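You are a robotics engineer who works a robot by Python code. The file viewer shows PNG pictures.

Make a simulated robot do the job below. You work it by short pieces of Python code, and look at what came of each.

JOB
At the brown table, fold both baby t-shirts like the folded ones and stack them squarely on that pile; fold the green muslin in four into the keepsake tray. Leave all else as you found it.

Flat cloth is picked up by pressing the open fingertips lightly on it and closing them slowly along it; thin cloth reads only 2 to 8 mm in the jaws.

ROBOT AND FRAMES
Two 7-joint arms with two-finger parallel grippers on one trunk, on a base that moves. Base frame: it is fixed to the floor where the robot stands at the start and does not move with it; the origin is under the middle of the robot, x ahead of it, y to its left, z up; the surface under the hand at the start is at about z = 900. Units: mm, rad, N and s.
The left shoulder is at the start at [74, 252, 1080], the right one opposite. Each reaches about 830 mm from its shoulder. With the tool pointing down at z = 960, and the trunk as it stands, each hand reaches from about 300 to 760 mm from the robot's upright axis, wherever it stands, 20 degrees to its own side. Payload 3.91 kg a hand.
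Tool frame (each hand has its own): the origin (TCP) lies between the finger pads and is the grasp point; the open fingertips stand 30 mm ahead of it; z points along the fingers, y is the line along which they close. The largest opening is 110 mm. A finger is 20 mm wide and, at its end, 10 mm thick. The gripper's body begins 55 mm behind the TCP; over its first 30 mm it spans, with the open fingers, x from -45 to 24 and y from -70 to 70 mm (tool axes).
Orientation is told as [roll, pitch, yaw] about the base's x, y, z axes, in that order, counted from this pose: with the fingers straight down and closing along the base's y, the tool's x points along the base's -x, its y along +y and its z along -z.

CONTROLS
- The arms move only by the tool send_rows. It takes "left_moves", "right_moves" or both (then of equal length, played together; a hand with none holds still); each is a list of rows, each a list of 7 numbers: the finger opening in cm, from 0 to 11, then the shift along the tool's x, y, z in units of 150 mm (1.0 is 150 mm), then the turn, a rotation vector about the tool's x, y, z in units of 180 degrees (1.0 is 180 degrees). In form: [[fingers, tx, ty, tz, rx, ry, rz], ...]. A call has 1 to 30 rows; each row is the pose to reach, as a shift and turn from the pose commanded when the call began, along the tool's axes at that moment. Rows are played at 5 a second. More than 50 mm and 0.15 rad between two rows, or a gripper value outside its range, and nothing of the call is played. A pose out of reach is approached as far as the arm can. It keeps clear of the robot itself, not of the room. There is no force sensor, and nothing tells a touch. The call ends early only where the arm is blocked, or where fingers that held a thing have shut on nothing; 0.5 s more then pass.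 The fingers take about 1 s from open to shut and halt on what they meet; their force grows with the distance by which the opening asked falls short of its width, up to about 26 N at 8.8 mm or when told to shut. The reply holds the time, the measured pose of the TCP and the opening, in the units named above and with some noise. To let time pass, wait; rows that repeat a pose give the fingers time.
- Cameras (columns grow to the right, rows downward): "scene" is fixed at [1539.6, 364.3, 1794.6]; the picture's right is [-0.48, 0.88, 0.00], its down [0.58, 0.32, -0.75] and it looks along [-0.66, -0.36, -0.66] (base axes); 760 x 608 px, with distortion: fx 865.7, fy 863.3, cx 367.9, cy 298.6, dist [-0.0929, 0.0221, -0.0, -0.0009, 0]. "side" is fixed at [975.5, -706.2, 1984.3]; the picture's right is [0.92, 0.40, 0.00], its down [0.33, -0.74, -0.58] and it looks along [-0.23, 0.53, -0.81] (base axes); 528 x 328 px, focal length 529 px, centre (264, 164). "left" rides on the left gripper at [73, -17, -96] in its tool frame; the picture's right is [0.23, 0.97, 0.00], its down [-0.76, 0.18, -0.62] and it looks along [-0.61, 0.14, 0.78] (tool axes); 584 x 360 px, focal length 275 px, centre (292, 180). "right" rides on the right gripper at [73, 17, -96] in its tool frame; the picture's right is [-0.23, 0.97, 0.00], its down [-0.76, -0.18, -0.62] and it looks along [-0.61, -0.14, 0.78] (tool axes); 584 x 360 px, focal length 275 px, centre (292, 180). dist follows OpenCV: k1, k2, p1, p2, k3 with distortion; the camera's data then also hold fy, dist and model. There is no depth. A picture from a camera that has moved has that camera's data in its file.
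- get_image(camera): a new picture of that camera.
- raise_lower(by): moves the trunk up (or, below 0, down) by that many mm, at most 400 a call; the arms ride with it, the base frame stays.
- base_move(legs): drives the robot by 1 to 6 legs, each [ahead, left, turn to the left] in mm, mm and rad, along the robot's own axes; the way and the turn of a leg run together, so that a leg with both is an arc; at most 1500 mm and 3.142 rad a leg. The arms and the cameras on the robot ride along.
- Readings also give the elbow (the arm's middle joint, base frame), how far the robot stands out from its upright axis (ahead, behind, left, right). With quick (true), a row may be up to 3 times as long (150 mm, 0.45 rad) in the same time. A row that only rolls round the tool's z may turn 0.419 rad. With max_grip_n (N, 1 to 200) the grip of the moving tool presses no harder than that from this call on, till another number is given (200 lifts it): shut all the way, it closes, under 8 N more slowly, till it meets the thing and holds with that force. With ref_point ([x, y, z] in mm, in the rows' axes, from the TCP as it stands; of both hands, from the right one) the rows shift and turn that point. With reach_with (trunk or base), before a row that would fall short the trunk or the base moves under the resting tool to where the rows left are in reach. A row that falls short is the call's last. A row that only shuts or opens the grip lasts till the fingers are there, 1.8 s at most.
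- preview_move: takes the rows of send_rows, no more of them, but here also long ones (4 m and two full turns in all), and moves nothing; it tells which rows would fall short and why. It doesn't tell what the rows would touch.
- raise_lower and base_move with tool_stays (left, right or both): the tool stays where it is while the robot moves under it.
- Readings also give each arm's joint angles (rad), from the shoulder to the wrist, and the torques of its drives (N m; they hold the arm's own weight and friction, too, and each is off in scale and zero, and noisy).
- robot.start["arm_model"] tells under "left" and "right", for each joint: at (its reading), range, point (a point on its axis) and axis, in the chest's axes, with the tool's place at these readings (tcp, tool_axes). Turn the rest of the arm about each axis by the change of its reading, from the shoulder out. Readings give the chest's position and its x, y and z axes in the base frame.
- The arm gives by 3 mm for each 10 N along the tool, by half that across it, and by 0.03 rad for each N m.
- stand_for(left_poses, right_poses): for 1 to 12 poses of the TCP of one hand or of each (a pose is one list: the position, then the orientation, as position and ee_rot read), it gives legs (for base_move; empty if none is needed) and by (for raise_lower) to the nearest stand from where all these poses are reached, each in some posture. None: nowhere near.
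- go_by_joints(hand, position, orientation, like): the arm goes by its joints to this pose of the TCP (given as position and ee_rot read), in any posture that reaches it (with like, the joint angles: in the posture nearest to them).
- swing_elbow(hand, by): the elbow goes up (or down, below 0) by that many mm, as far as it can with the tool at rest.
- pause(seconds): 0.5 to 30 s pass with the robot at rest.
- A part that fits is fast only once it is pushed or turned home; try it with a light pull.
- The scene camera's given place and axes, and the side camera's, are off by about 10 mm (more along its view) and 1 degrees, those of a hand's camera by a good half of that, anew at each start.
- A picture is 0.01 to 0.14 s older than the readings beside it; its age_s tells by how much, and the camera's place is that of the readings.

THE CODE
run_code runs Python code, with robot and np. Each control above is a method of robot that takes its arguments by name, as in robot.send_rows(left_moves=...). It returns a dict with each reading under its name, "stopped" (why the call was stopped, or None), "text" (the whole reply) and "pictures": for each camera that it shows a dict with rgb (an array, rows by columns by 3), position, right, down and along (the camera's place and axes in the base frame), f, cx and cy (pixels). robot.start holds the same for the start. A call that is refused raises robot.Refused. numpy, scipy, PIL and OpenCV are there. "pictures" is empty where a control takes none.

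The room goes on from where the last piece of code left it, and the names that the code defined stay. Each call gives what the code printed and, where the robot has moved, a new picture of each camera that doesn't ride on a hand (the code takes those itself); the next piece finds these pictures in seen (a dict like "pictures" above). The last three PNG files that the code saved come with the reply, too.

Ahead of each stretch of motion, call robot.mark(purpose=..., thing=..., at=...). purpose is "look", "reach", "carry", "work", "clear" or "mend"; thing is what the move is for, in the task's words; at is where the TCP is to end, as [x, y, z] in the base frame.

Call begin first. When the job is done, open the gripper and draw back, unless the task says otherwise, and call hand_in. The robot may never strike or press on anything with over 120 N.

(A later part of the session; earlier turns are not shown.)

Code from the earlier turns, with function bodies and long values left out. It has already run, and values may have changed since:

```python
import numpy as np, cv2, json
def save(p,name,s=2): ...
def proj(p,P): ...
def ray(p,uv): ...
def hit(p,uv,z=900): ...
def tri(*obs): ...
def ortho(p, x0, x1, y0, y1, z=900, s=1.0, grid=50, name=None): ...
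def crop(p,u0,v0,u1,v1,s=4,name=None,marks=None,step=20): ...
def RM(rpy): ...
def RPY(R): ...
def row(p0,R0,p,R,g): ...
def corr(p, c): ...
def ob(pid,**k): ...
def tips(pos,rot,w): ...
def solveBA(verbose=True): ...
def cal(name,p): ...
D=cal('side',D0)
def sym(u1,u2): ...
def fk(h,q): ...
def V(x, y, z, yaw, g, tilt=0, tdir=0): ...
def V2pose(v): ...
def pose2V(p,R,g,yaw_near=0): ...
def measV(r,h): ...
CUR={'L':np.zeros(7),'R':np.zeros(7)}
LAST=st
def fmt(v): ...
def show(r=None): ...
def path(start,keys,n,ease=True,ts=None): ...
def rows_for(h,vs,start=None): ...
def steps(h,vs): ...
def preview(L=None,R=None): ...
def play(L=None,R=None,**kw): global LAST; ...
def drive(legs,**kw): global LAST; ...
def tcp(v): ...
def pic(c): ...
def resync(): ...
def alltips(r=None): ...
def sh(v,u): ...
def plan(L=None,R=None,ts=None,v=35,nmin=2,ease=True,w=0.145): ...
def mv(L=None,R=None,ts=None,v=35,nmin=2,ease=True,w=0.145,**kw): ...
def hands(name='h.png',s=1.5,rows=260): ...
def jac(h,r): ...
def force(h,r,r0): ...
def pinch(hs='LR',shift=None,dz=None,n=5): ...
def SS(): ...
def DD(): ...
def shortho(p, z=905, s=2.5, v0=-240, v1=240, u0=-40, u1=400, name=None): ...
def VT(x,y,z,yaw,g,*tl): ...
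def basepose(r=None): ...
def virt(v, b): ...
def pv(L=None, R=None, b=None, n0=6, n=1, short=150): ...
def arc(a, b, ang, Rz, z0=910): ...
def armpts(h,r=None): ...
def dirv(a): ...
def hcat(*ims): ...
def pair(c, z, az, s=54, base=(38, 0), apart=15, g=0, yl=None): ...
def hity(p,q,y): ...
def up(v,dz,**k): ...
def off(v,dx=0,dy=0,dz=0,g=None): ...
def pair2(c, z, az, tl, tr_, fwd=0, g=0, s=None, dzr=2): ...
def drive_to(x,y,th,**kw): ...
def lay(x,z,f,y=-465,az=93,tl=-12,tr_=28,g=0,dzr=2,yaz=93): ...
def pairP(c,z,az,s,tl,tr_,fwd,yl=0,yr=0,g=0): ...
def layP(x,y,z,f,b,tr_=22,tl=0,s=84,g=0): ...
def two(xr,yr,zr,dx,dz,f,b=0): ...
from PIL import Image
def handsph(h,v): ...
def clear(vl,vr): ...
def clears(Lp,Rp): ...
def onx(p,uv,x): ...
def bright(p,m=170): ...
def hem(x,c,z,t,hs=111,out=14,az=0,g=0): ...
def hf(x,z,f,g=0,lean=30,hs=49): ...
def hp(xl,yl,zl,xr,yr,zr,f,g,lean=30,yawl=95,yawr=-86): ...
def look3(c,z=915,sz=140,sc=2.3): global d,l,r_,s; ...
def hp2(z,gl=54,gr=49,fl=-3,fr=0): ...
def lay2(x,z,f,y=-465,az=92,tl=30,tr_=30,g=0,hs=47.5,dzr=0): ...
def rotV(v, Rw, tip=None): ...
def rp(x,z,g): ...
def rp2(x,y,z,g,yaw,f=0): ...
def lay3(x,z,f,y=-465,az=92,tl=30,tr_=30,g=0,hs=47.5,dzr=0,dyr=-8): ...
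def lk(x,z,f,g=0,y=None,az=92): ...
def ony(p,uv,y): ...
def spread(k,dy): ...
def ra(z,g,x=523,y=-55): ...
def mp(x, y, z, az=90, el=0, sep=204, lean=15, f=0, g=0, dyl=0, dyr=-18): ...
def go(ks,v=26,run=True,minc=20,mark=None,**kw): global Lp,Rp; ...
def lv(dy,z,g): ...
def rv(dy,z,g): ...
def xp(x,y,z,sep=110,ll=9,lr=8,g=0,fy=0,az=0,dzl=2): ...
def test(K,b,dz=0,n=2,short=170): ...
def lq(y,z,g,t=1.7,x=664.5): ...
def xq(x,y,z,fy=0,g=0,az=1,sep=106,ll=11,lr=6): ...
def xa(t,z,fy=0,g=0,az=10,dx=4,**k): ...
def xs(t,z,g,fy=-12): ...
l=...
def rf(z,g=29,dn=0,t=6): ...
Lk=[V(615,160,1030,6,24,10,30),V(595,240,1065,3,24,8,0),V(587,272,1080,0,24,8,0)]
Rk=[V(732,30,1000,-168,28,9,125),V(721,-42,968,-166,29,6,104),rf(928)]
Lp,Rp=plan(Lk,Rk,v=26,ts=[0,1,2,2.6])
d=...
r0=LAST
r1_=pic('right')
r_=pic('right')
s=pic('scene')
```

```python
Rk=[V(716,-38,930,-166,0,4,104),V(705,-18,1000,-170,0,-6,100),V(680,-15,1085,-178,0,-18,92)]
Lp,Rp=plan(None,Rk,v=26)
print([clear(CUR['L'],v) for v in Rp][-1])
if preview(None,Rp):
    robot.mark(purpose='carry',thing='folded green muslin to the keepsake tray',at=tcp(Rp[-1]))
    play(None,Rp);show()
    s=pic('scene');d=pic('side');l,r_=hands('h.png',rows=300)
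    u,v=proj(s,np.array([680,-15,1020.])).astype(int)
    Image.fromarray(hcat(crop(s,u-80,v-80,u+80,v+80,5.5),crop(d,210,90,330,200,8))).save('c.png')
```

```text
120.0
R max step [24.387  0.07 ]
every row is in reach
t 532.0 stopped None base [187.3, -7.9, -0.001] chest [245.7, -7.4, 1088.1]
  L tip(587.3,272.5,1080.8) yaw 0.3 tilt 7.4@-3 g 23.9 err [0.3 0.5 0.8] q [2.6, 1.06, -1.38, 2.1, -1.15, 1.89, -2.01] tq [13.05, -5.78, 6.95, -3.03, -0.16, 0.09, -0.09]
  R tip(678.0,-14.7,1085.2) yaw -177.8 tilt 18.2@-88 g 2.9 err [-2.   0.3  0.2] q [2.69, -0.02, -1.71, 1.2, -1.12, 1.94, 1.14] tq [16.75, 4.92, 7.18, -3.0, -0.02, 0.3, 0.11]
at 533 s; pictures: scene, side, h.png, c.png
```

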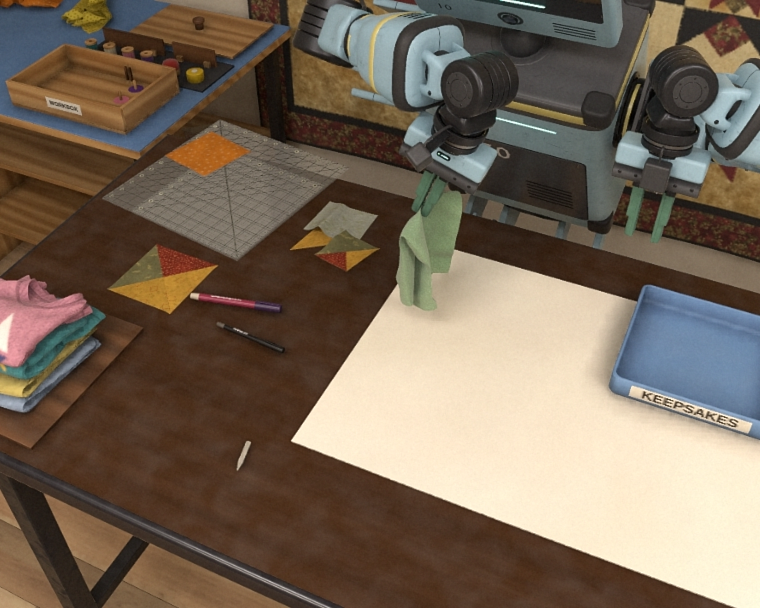

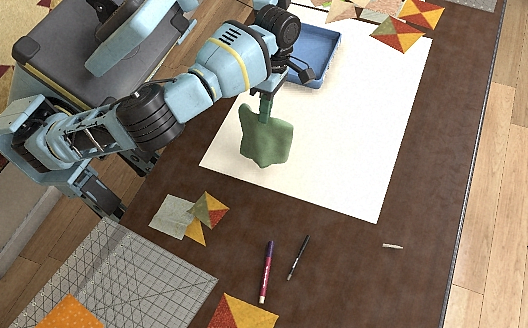

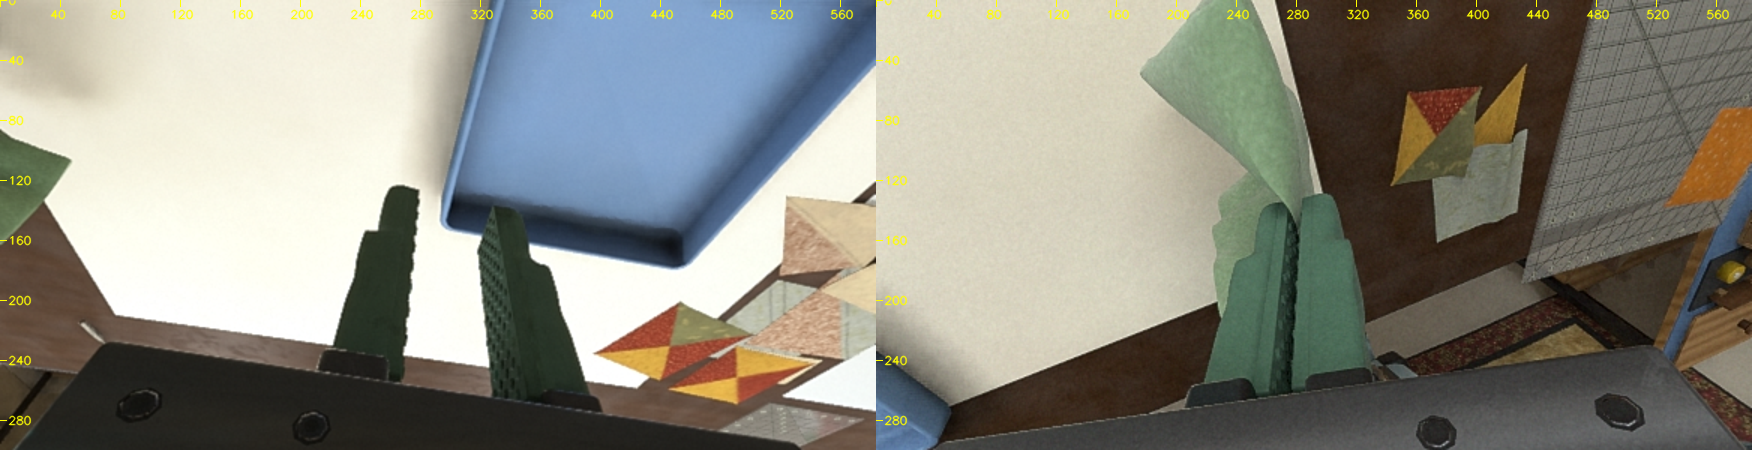

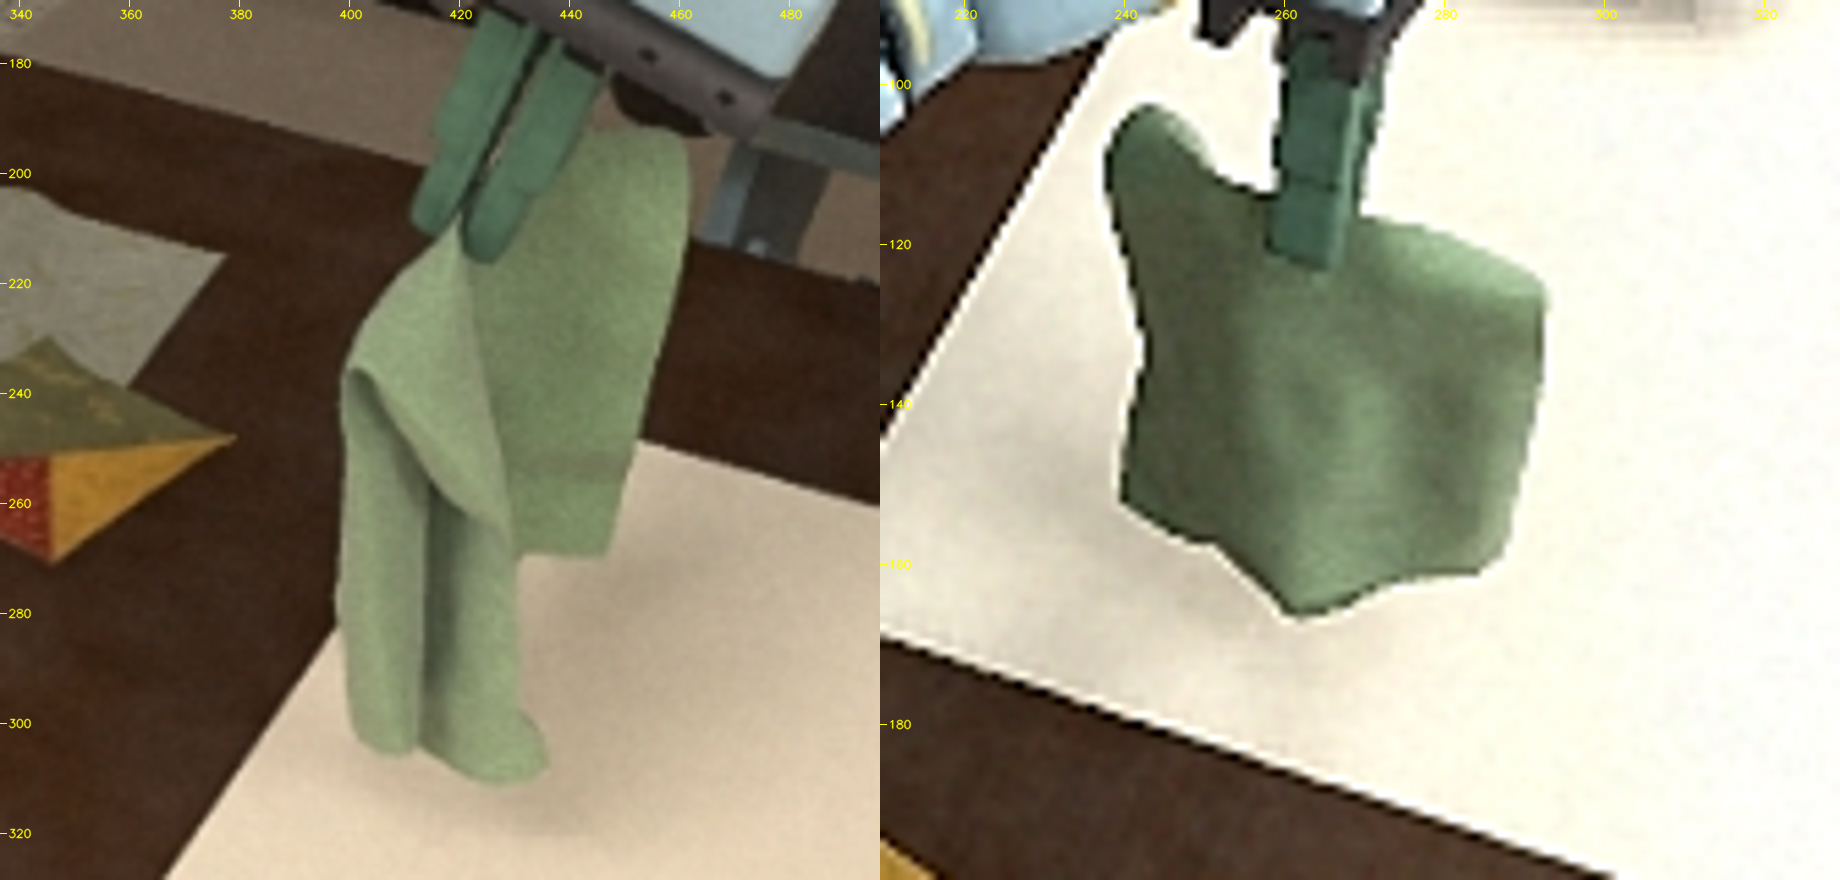

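```python
Image.fromarray(np.vstack([hcat(crop(l,0,0,584,360,1.6,step=40),crop(d,0,0,528,200,1.8,step=40))])).save('c.png')
print(LAST['left_elbow'] if 'left_elbow' in LAST else [k for k in LAST if 'elbow' in k or 'stand' in k])
for k in LAST:
    if 'elbow' in k or 'out' in k: print(k,LAST[k])
Image.fromarray(hcat(ortho(s,460,740,260,570,z=938,s=2.4,grid=20),ortho(d,460,740,260,570,z=938,s=2.4,grid=20))).save('o.png')
```

```text
[426.2, 521.0, 1170.0]
left_elbow [426.2, 521.0, 1170.0]
right_elbow [544.1, -222.0, 1254.1]
right joints allow a turn about the tool's z of [1.92, -4.189]
stands out [590.0, 310.0, 600.0, 310.0]
at 533 s; pictures: c.png, o.png
```

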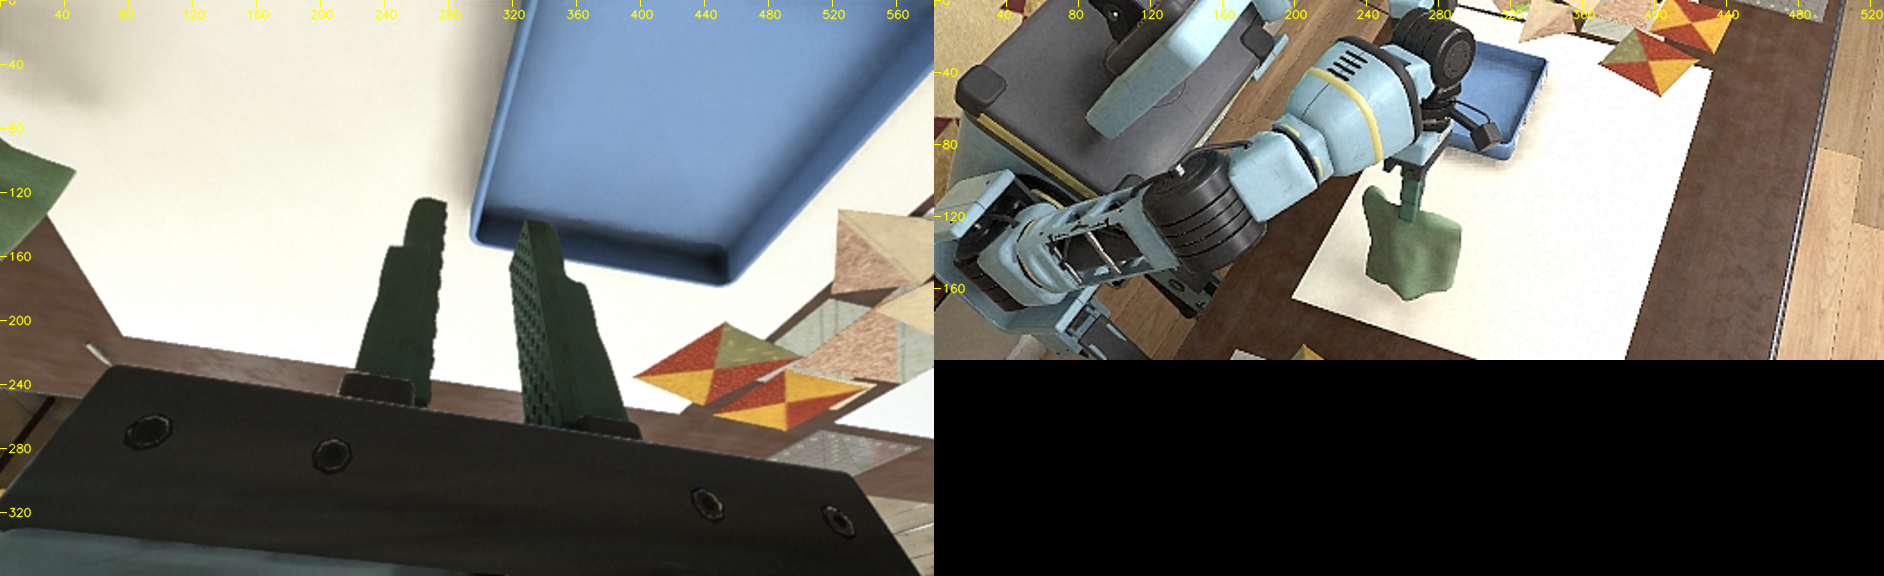

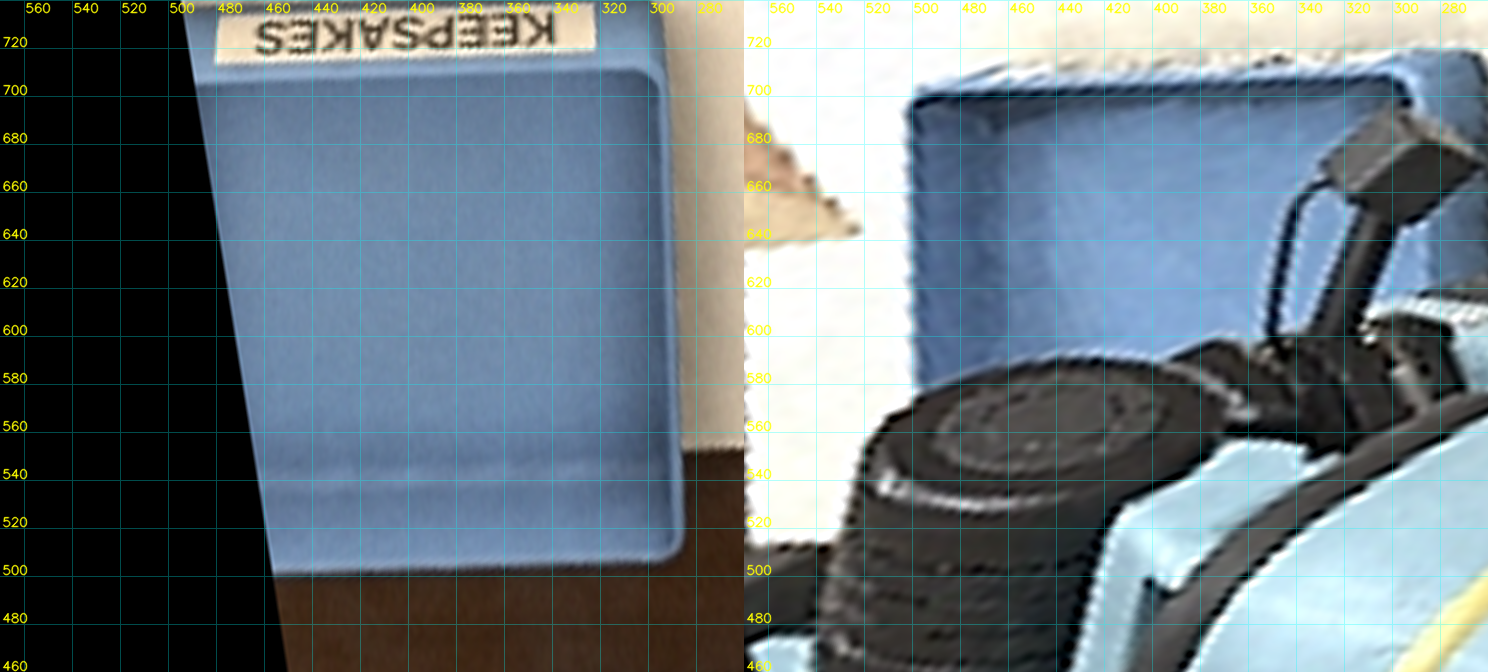

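```python
Image.fromarray(hcat(ortho(l,460,740,260,570,z=938,s=2.4,grid=20),ortho(D,460,740,260,570,z=938,s=2.4,grid=20))).save('o.png')
print(tri((l,(296,150)),(s,(611,376))))
print(tri((l,(456,177)),(D,(342.5,33.5))))
crop(D,240,5,355,100,9,'c.png');
```

```text
(array([709.2, 294.1, 932. ]), [2.0, 2.0])
(array([703.2, 515.6, 925. ]), [0.4, 0.4])
at 533 s; pictures: o.png, c.png
```

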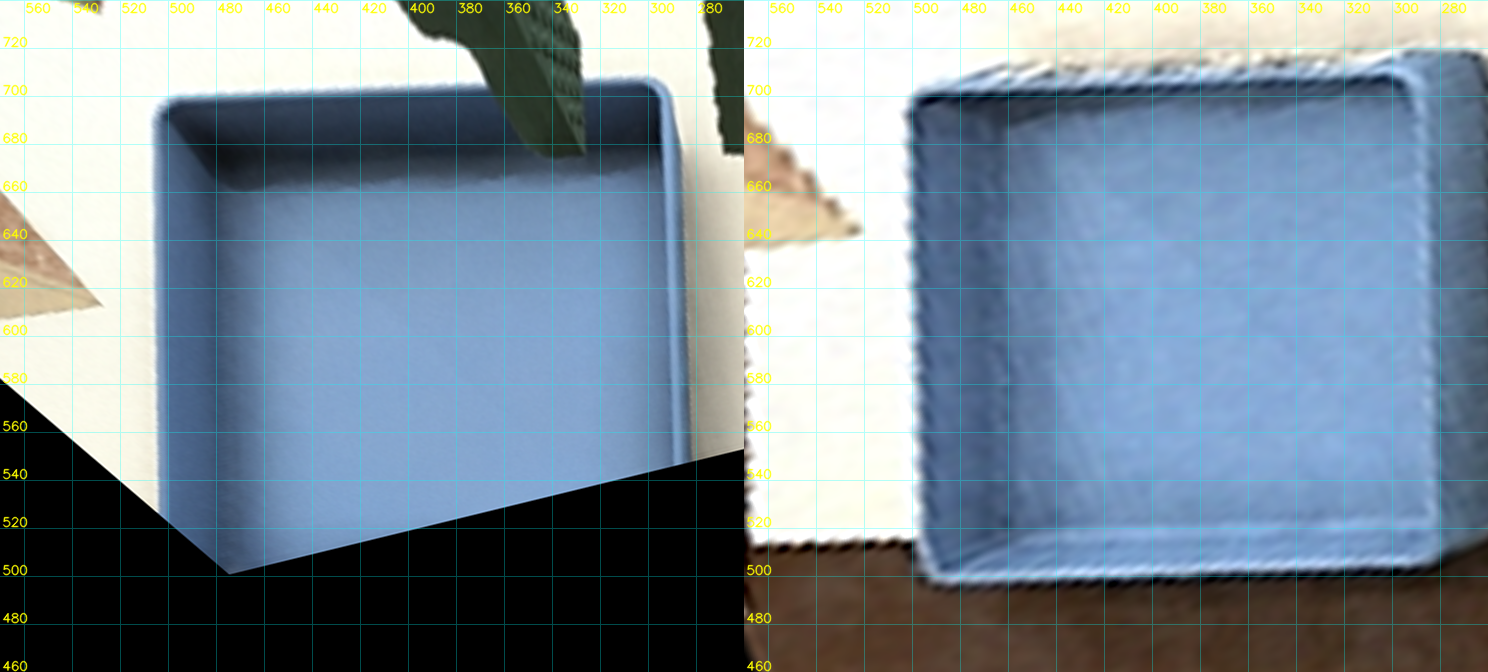

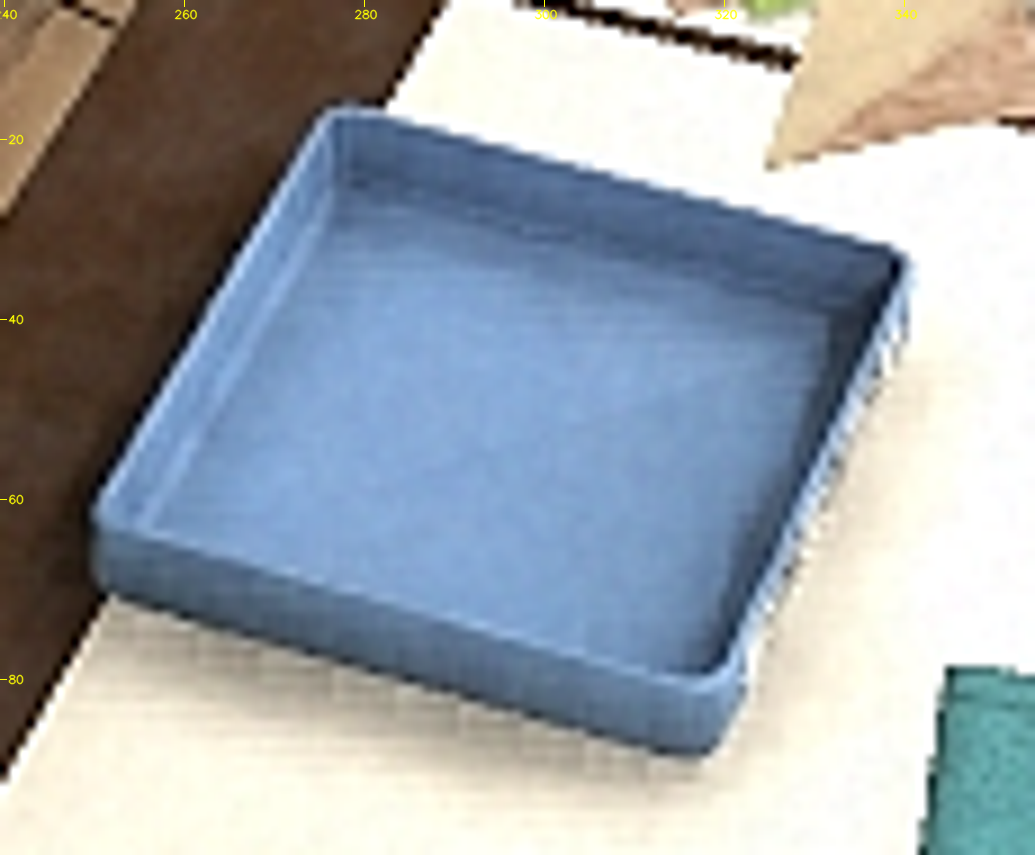

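```python
for uv in ((425,311),(405,305),(446,269),(460,196),(401,236)):
    print(uv,[ony(s,uv,y).round(0) for y in (-40,-20,0,20)])
for uv in ((262,167),(240,152),(285,161),(292,125),(243,103)):
    print(uv,[ony(d,uv,y).round(0) for y in (-60,-40,-20,0)])
print(tri((s,(401,236)),(d,(292,125))),tri((s,(405,305)),(d,(285,161))),tri((s,(446,269)),(l,(47,107))),tri((s,(455,192)),(d,(243,103))))
```

```text
(425, 311) [array([582., -40., 805.]), array([630., -20., 853.]), array([677.,   0., 902.]), array([724.,  20., 950.])]
(405, 305) [array([663., -40., 886.]), array([706., -20., 930.]), array([749.,   0., 975.]), array([ 792.,   20., 1019.])]
(446, 269) [array([498., -40., 833.]), array([550., -20., 880.]), array([601.,   0., 927.]), array([652.,  20., 974.])]
(460, 196) [array([456., -40., 960.]), array([ 509.,  -20., 1001.]), array([ 562.,    0., 1042.]), array([ 616.,   20., 1083.])]
(401, 236) [array([ 681.,  -40., 1036.]), array([ 724.,  -20., 1073.]), array([ 766.,    0., 1110.]), array([ 808.,   20., 1148.])]
(262, 167) [array([694., -60., 977.]), array([685., -40., 946.]), array([676., -20., 915.]), array([667.,   0., 884.])]
(240, 152) [array([ 638.,  -60., 1006.]), array([628., -40., 976.]), array([617., -20., 945.]), array([607.,   0., 915.])]
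(285, 161) [array([ 750.,  -60., 1032.]), array([ 742.,  -40., 1003.]), array([735., -20., 973.]), array([728.,   0., 944.])]
(292, 125) [array([ 760.,  -60., 1162.]), array([ 753.,  -40., 1136.]), array([ 746.,  -20., 1111.]), array([ 740.,    0., 1086.])]
(243, 103) [array([ 652.,  -60., 1179.]), array([ 642.,  -40., 1155.]), array([ 632.,  -20., 1130.]), array([ 622.,    0., 1105.])]
(array([ 743.9,   -8.5, 1093.7]), [2.5, 2.5]) (array([731.2,  -8.4, 956.2]), [0.0, 0.0]) (array([678.8,  41.2, 987.7]), [15.0, 15.0]) (array([ 615.6,   12.7, 1088. ]), [0.9, 0.9])
at 533 s; pictures: none, as the robot has not moved
```

```python
Lp,Rp=plan(None,[V(672,5,1110,-178,0,2,92)],v=26)
if preview(None,Rp):
    robot.mark(purpose='carry',thing='folded green muslin to the keepsake tray',at=[605,400,1140])
    play(None,Rp)
    drive_to(122,390,0); show()
    s=pic('scene');d=pic('side');l,r_=hands('h.png',rows=300)
    u,v=proj(s,CUR['R'][:3]-[0,0,70]).astype(int); print(u,v)
    Image.fromarray(hcat(crop(s,600,200,760,380,5),crop(d,230,0,350,100,8))).save('c.png')
```

```text
R max step [11.887  0.142]
every row is in reach
t 538.9 stopped None base [122.9, 389.8, 0.004] chest [180.2, 389.7, 1088.0]
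  L tip(523.0,668.9,1080.9) yaw 0.1 tilt 7.5@-4 g 23.9 err [0. 0. 0.] q [2.6, 1.06, -1.38, 2.1, -1.15, 1.89, -2.01] tq [12.71, -5.17, 6.83, -2.08, -0.24, 0.03, 0.03]
  R tip(604.8,401.5,1110.4) yaw -177.8 tilt 1.5@92 g 2.9 err [0. 0. 0.] q [2.66, 0.13, -1.56, 1.31, -1.05, 1.75, 1.2] tq [16.19, 3.63, 7.62, -3.18, 0.15, -0.07, 0.08]
727 295
at 540 s; pictures: scene, side, h.png, c.png
```

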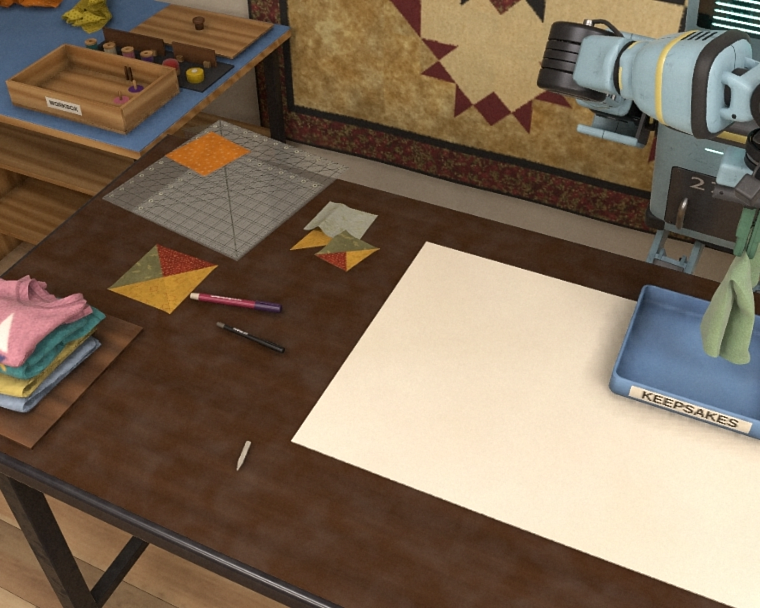

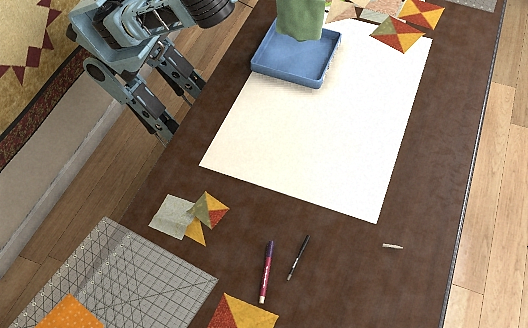

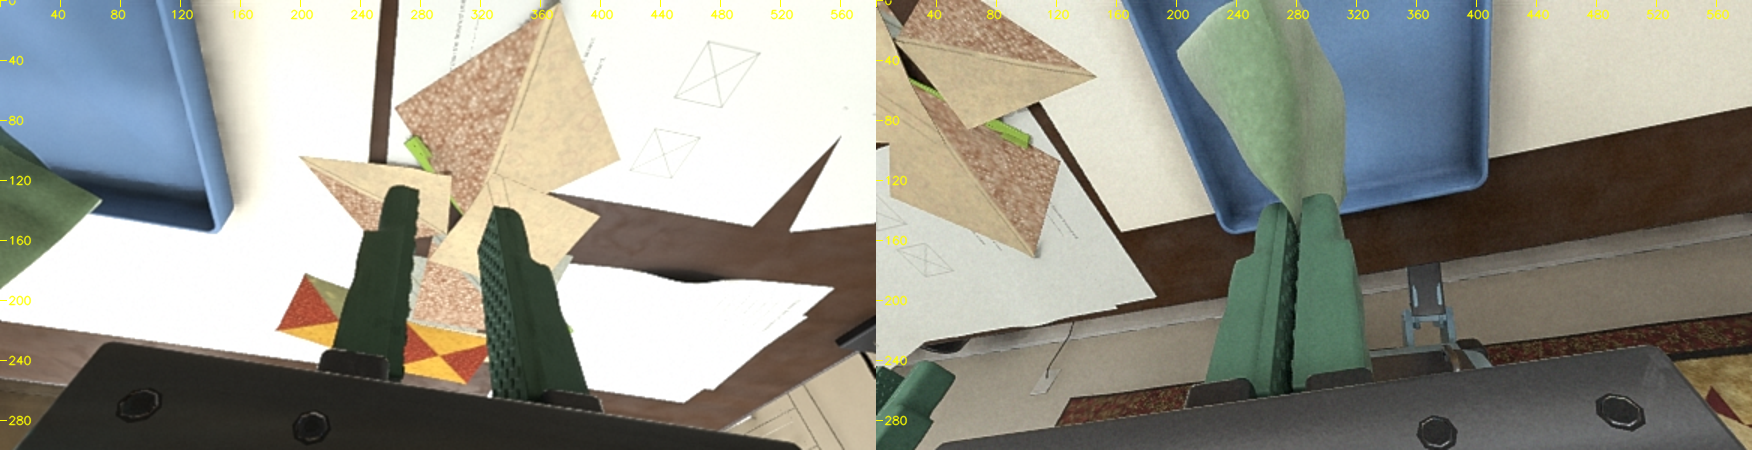

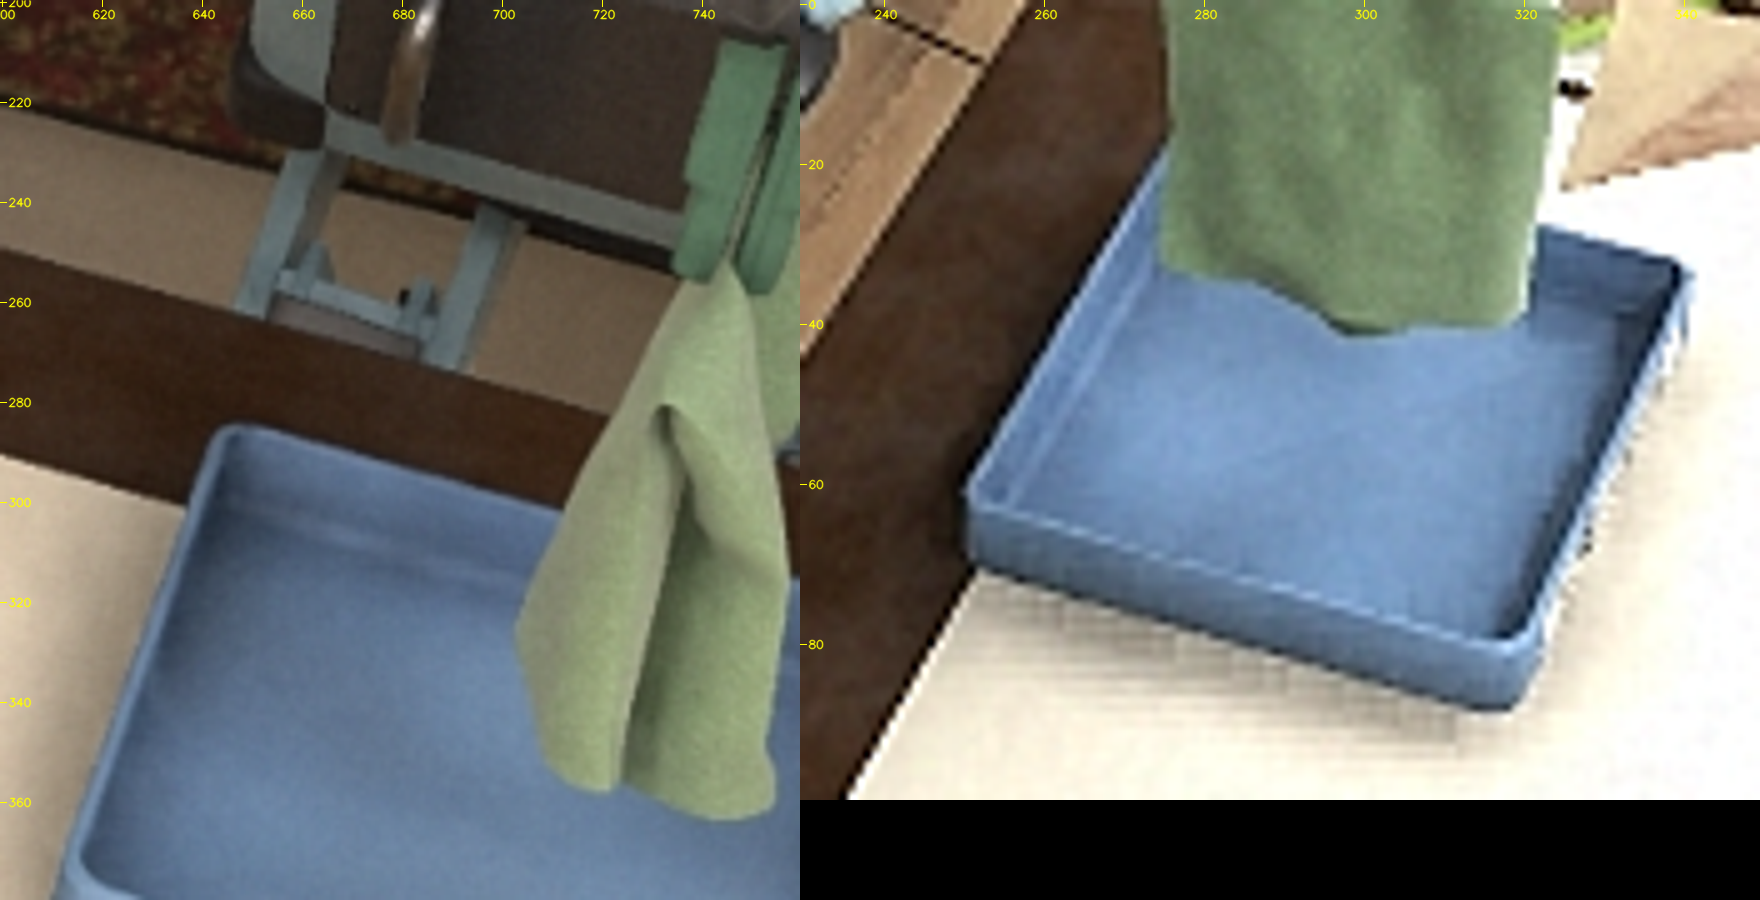

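```python
def rt(y,z,t,g=0,x=None): return V(605-(y-395)*0.035 if x is None else x,y,z,-178,g,t,92)
Rk=[rt(460,1108,12),rt(503,1098,20),rt(507,1074,22)]
Lp,Rp=plan(None,Rk,v=22)
cl=[clear(CUR['L'],v) for v in Rp];print(cl)
if min(cl)>25 and preview(None,Rp):
    robot.mark(purpose='carry',thing='folded green muslin into the keepsake tray',at=tcp(rt(340,915,26)))
    play(None,Rp);show()
    s=pic('scene');d=pic('side');l,r_=hands('h.png',rows=300)
    crop(bright(l),0,0,260,300,3.4,'c.png');
```

```text
[128.0, 118.0, 107.0, 95.0, 80.0, 71.0, 69.0, 68.0]
R max step [21.43   0.069]
every row is in reach
t 542.6 stopped None base [123.0, 389.3, 0.004] chest [180.7, 388.8, 1088.1]
  L tip(523.2,668.0,1081.1) yaw 0.1 tilt 7.4@-3 g 23.9 err [ 0.1 -0.9  0.3] q [2.6, 1.06, -1.38, 2.1, -1.15, 1.89, -2.01] tq [12.75, -4.28, 6.77, -2.34, -0.24, 0.12, -0.05]
  R tip(601.8,505.8,1072.7) yaw -178.0 tilt 21.5@92 g 2.8 err [ 0.7 -1.2 -1.3] q [2.52, 0.07, -1.49, 1.35, -1.09, 1.4, 1.29] tq [16.76, 3.32, 8.28, -2.51, 0.26, -0.27, 0.01]
at 543 s; pictures: scene, side, h.png, c.png
```

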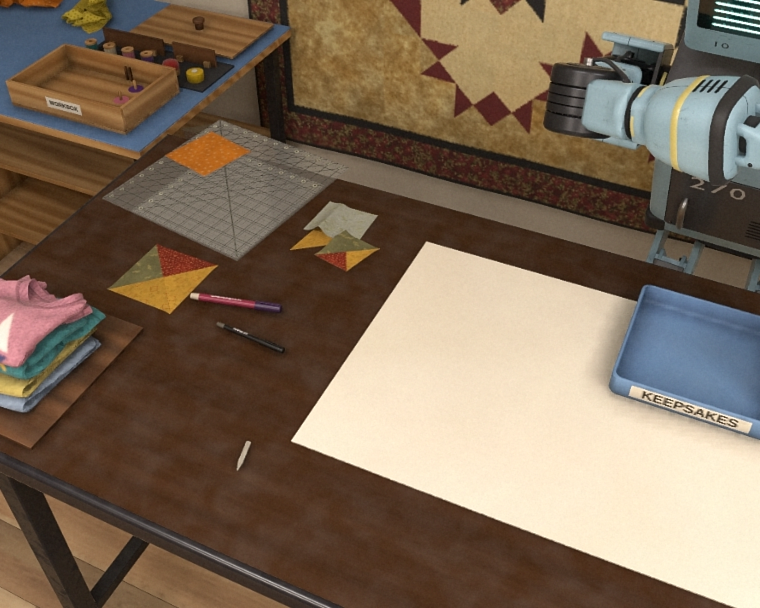

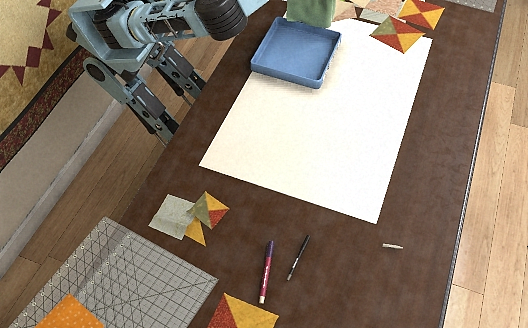

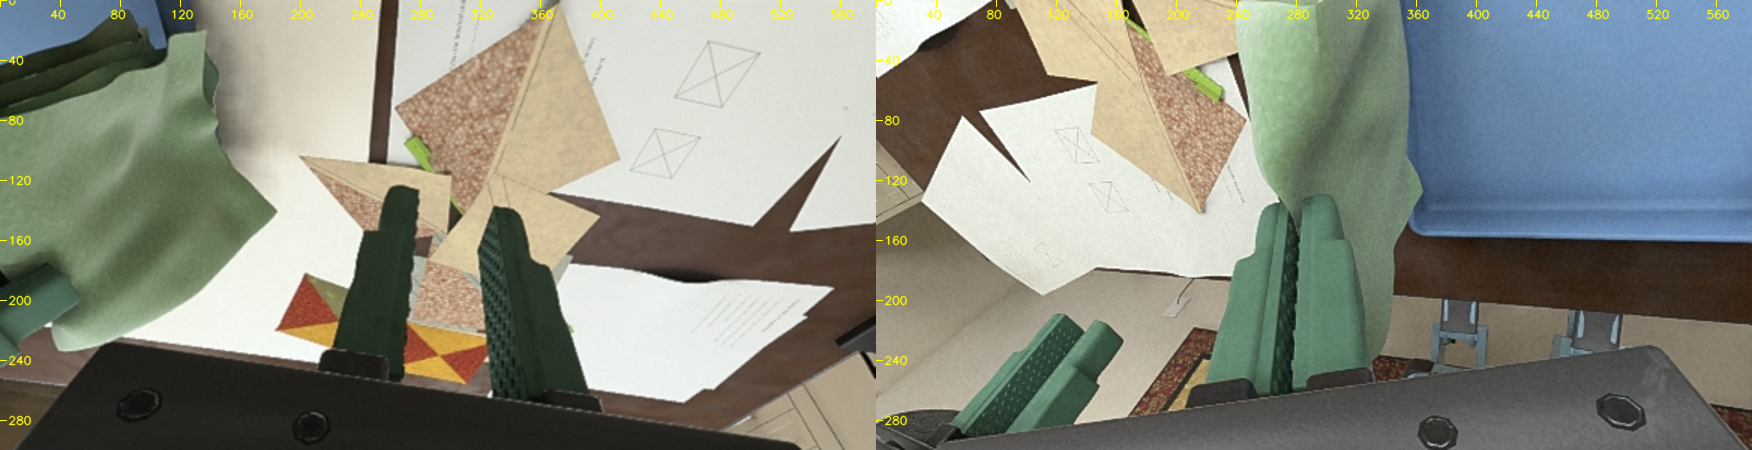

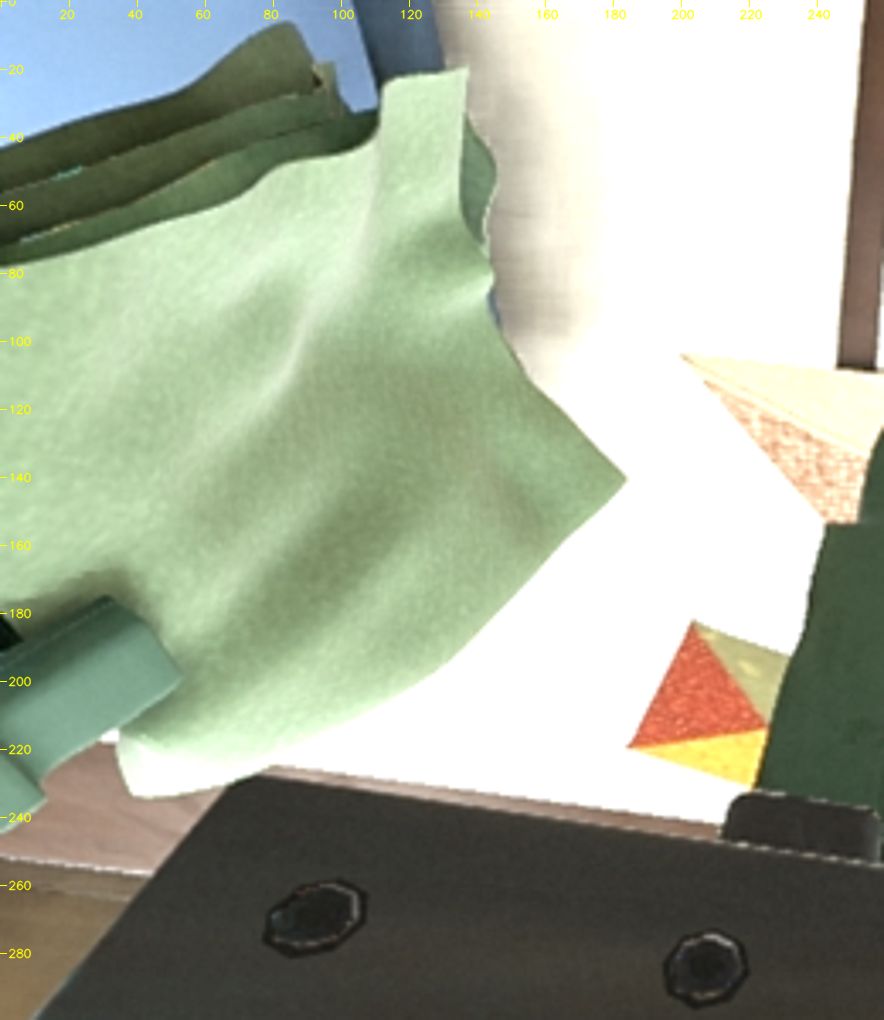

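```python
Rk=[rt(527,1068,27),rt(526,1048,28),rt(480,1024,28),rt(425,985,28),rt(378,948,27),rt(350,925,26)]
Lp,Rp=plan(None,Rk,v=18,ts=[0,25,45,95,160,220,256])
cl=[clear(CUR['L'],v) for v in Rp];print(len(Rp),min(cl))
if min(cl)>25 and preview(None,Rp):
    n=int(np.argmin([abs(v[1]-440) if i>4 else 999 for i,v in enumerate(Rp)]))+1
    play(None,Rp[:n]); l1=pic('left'); s1_=pic('scene')
    play(None,Rp[n:]);show()
    s=pic('scene');d=pic('side');l,r_=hands('h.png',rows=300)
    Image.fromarray(hcat(crop(s1_,600,270,760,440,4),crop(s,600,270,760,440,4),crop(d,240,0,350,100,6))).save('c.png')
```

```text
21 58.0
R max step [17.809  0.033]
every row is in reach
t 549.5 stopped None base [123.0, 389.3, 0.004] chest [180.7, 388.7, 1087.7]
  L tip(523.1,667.9,1081.2) yaw 0.1 tilt 7.5@-3 g 23.9 err [ 0.1 -1.   0.3] q [2.6, 1.06, -1.38, 2.1, -1.15, 1.9, -2.01] tq [12.5, -5.58, 7.41, -3.29, -0.34, 0.08, -0.05]
  R tip(606.4,347.2,925.5) yaw -178.2 tilt 25.5@92 g 2.8 err [-0.2 -2.8  0.5] q [2.26, 0.61, -1.61, 1.86, -1.28, 1.16, 1.18] tq [16.59, -0.13, 9.59, -1.02, 0.28, -0.33, 0.07]
at 549 s; pictures: scene, side, h.png, c.png
```

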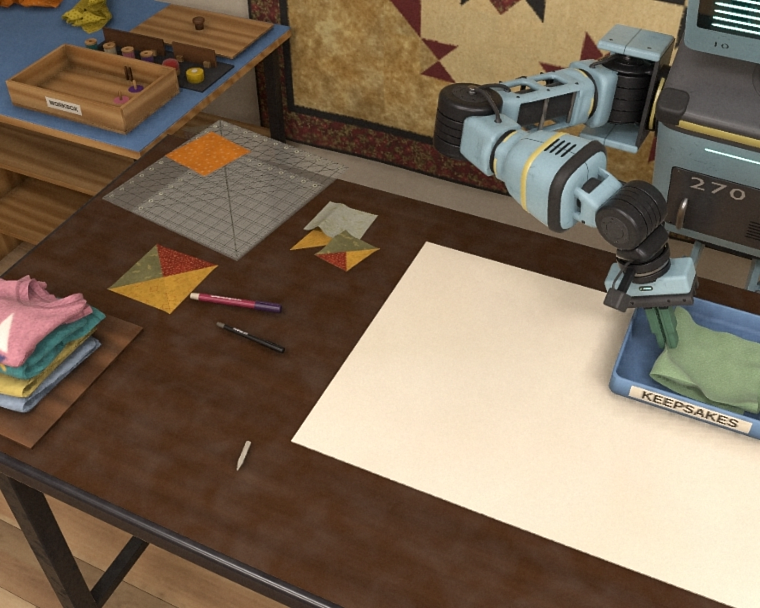

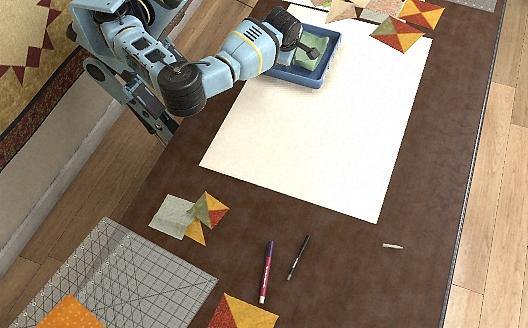

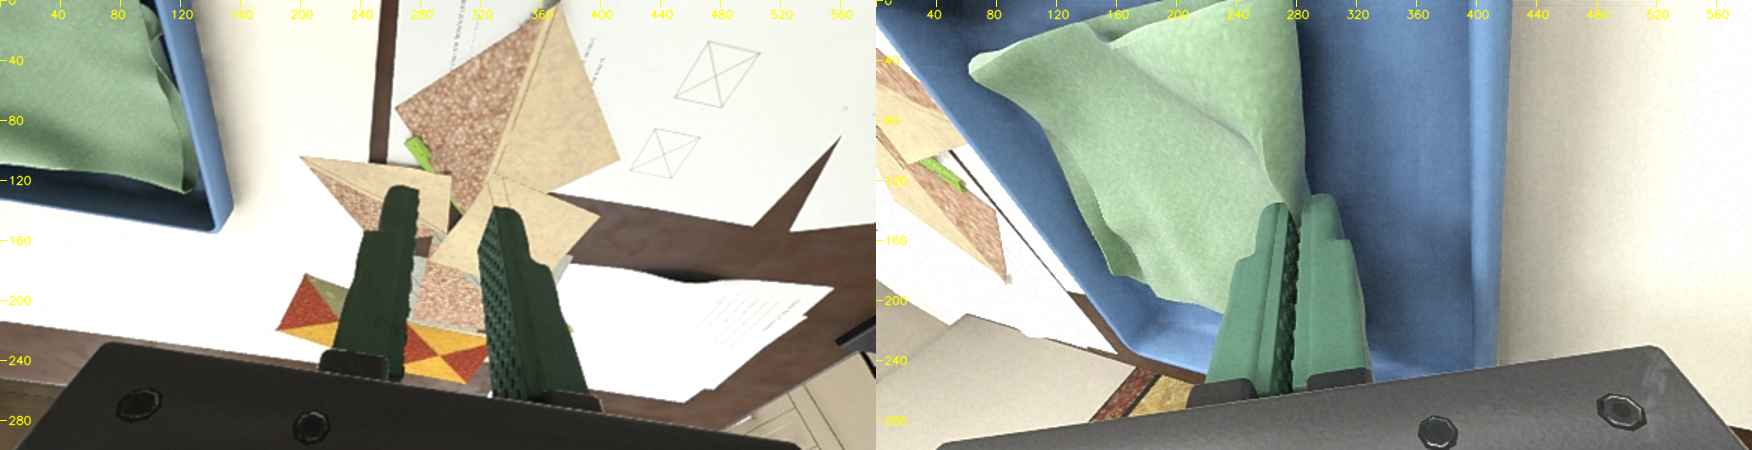

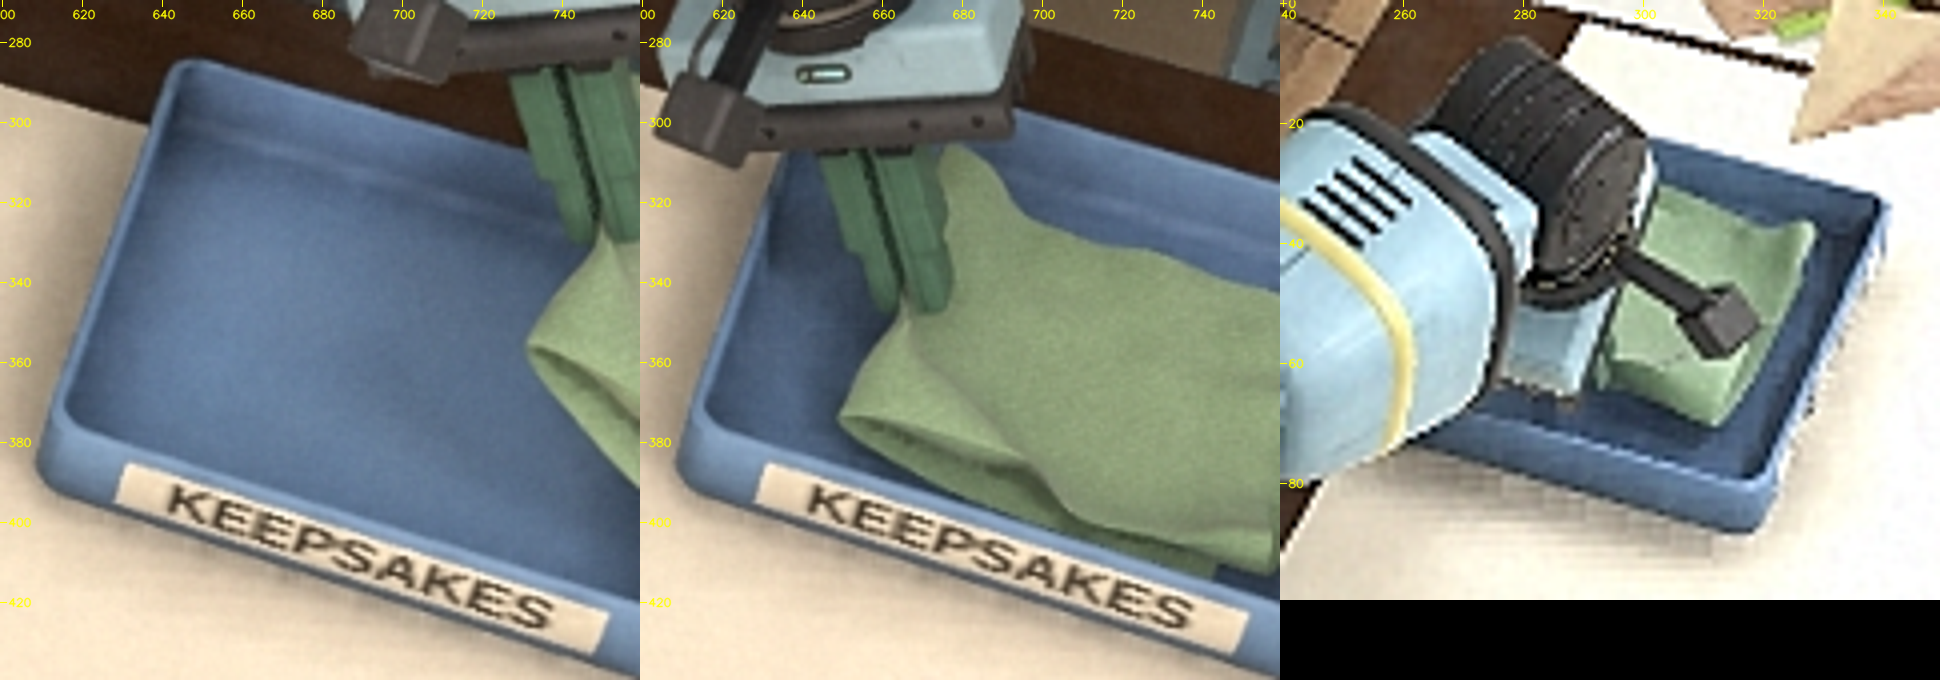

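```python
import inspect
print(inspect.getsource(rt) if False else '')
print(CUR['R'], CUR['L'])
show()
s=pic('scene'); d=pic('side')
a=crop(s,600,270,760,440); 
print(type(a))
try:
    hands('h.png')
except Exception as e: print(e)
```

```text
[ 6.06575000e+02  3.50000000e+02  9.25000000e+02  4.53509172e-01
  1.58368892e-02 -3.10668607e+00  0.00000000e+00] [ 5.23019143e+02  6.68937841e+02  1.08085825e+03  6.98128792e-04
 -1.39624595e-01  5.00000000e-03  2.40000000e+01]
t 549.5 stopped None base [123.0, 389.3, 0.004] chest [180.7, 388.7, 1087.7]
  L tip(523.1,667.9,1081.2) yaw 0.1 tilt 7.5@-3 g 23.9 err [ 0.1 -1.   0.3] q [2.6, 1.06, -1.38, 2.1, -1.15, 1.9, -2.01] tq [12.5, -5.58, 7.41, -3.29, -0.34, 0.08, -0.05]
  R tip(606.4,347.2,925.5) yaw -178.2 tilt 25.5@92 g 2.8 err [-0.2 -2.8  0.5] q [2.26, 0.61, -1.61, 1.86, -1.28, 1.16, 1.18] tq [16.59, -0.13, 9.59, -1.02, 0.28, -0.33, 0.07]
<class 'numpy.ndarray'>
at 549 s; pictures: h.png
```

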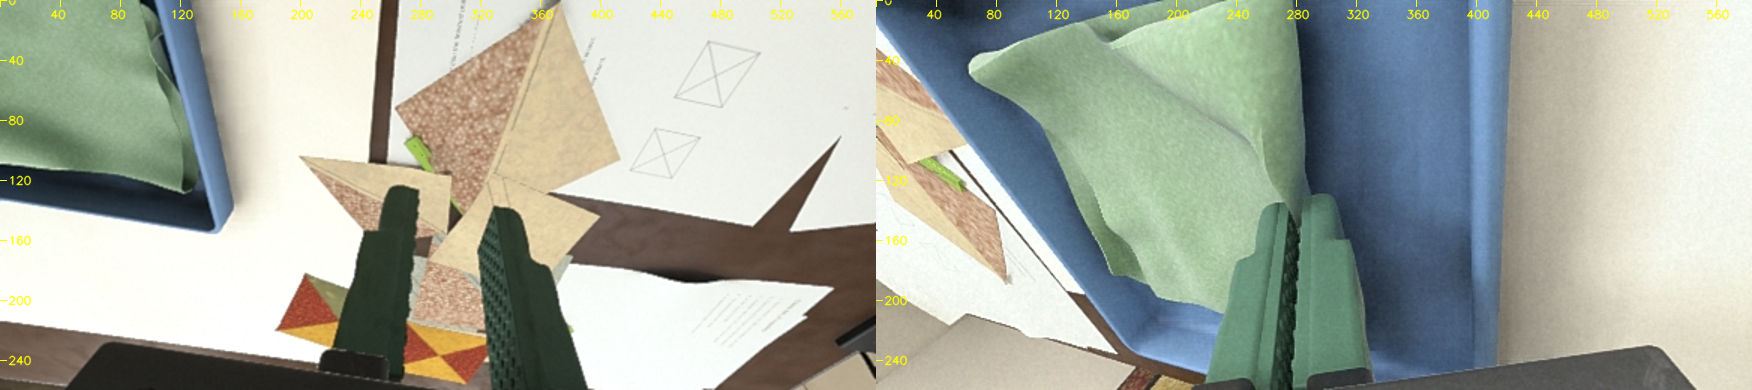

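```python
from PIL import Image
s=pic('scene'); d=pic('side')
a=s['rgb'][270:440,600:760]; b=d['rgb'][0:100,240:350]
A=Image.fromarray(a).resize((800,850),Image.LANCZOS); B=Image.fromarray(b).resize((935,850),Image.LANCZOS)
o=Image.new('RGB',(1735,850)); o.paste(A,(0,0)); o.paste(B,(800,0)); o.save('c.png')
l=pic('left'); r=pic('right')
o=Image.new('RGB',(1168*3//2,540)); o.paste(Image.fromarray(l['rgb']).resize((876,540),Image.LANCZOS),(0,0)); o.paste(Image.fromarray(r['rgb']).resize((876,540),Image.LANCZOS),(876,0)); o.save('h.png')
print(rt(340,915,26), rt(350,925,26))
```

```text
[ 6.06925000e+02  3.40000000e+02  9.15000000e+02  4.53509172e-01
  1.58368892e-02 -3.10668607e+00  0.00000000e+00] [ 6.06575000e+02  3.50000000e+02  9.25000000e+02  4.53509172e-01
  1.58368892e-02 -3.10668607e+00  0.00000000e+00]
at 549 s; pictures: c.png, h.png
```

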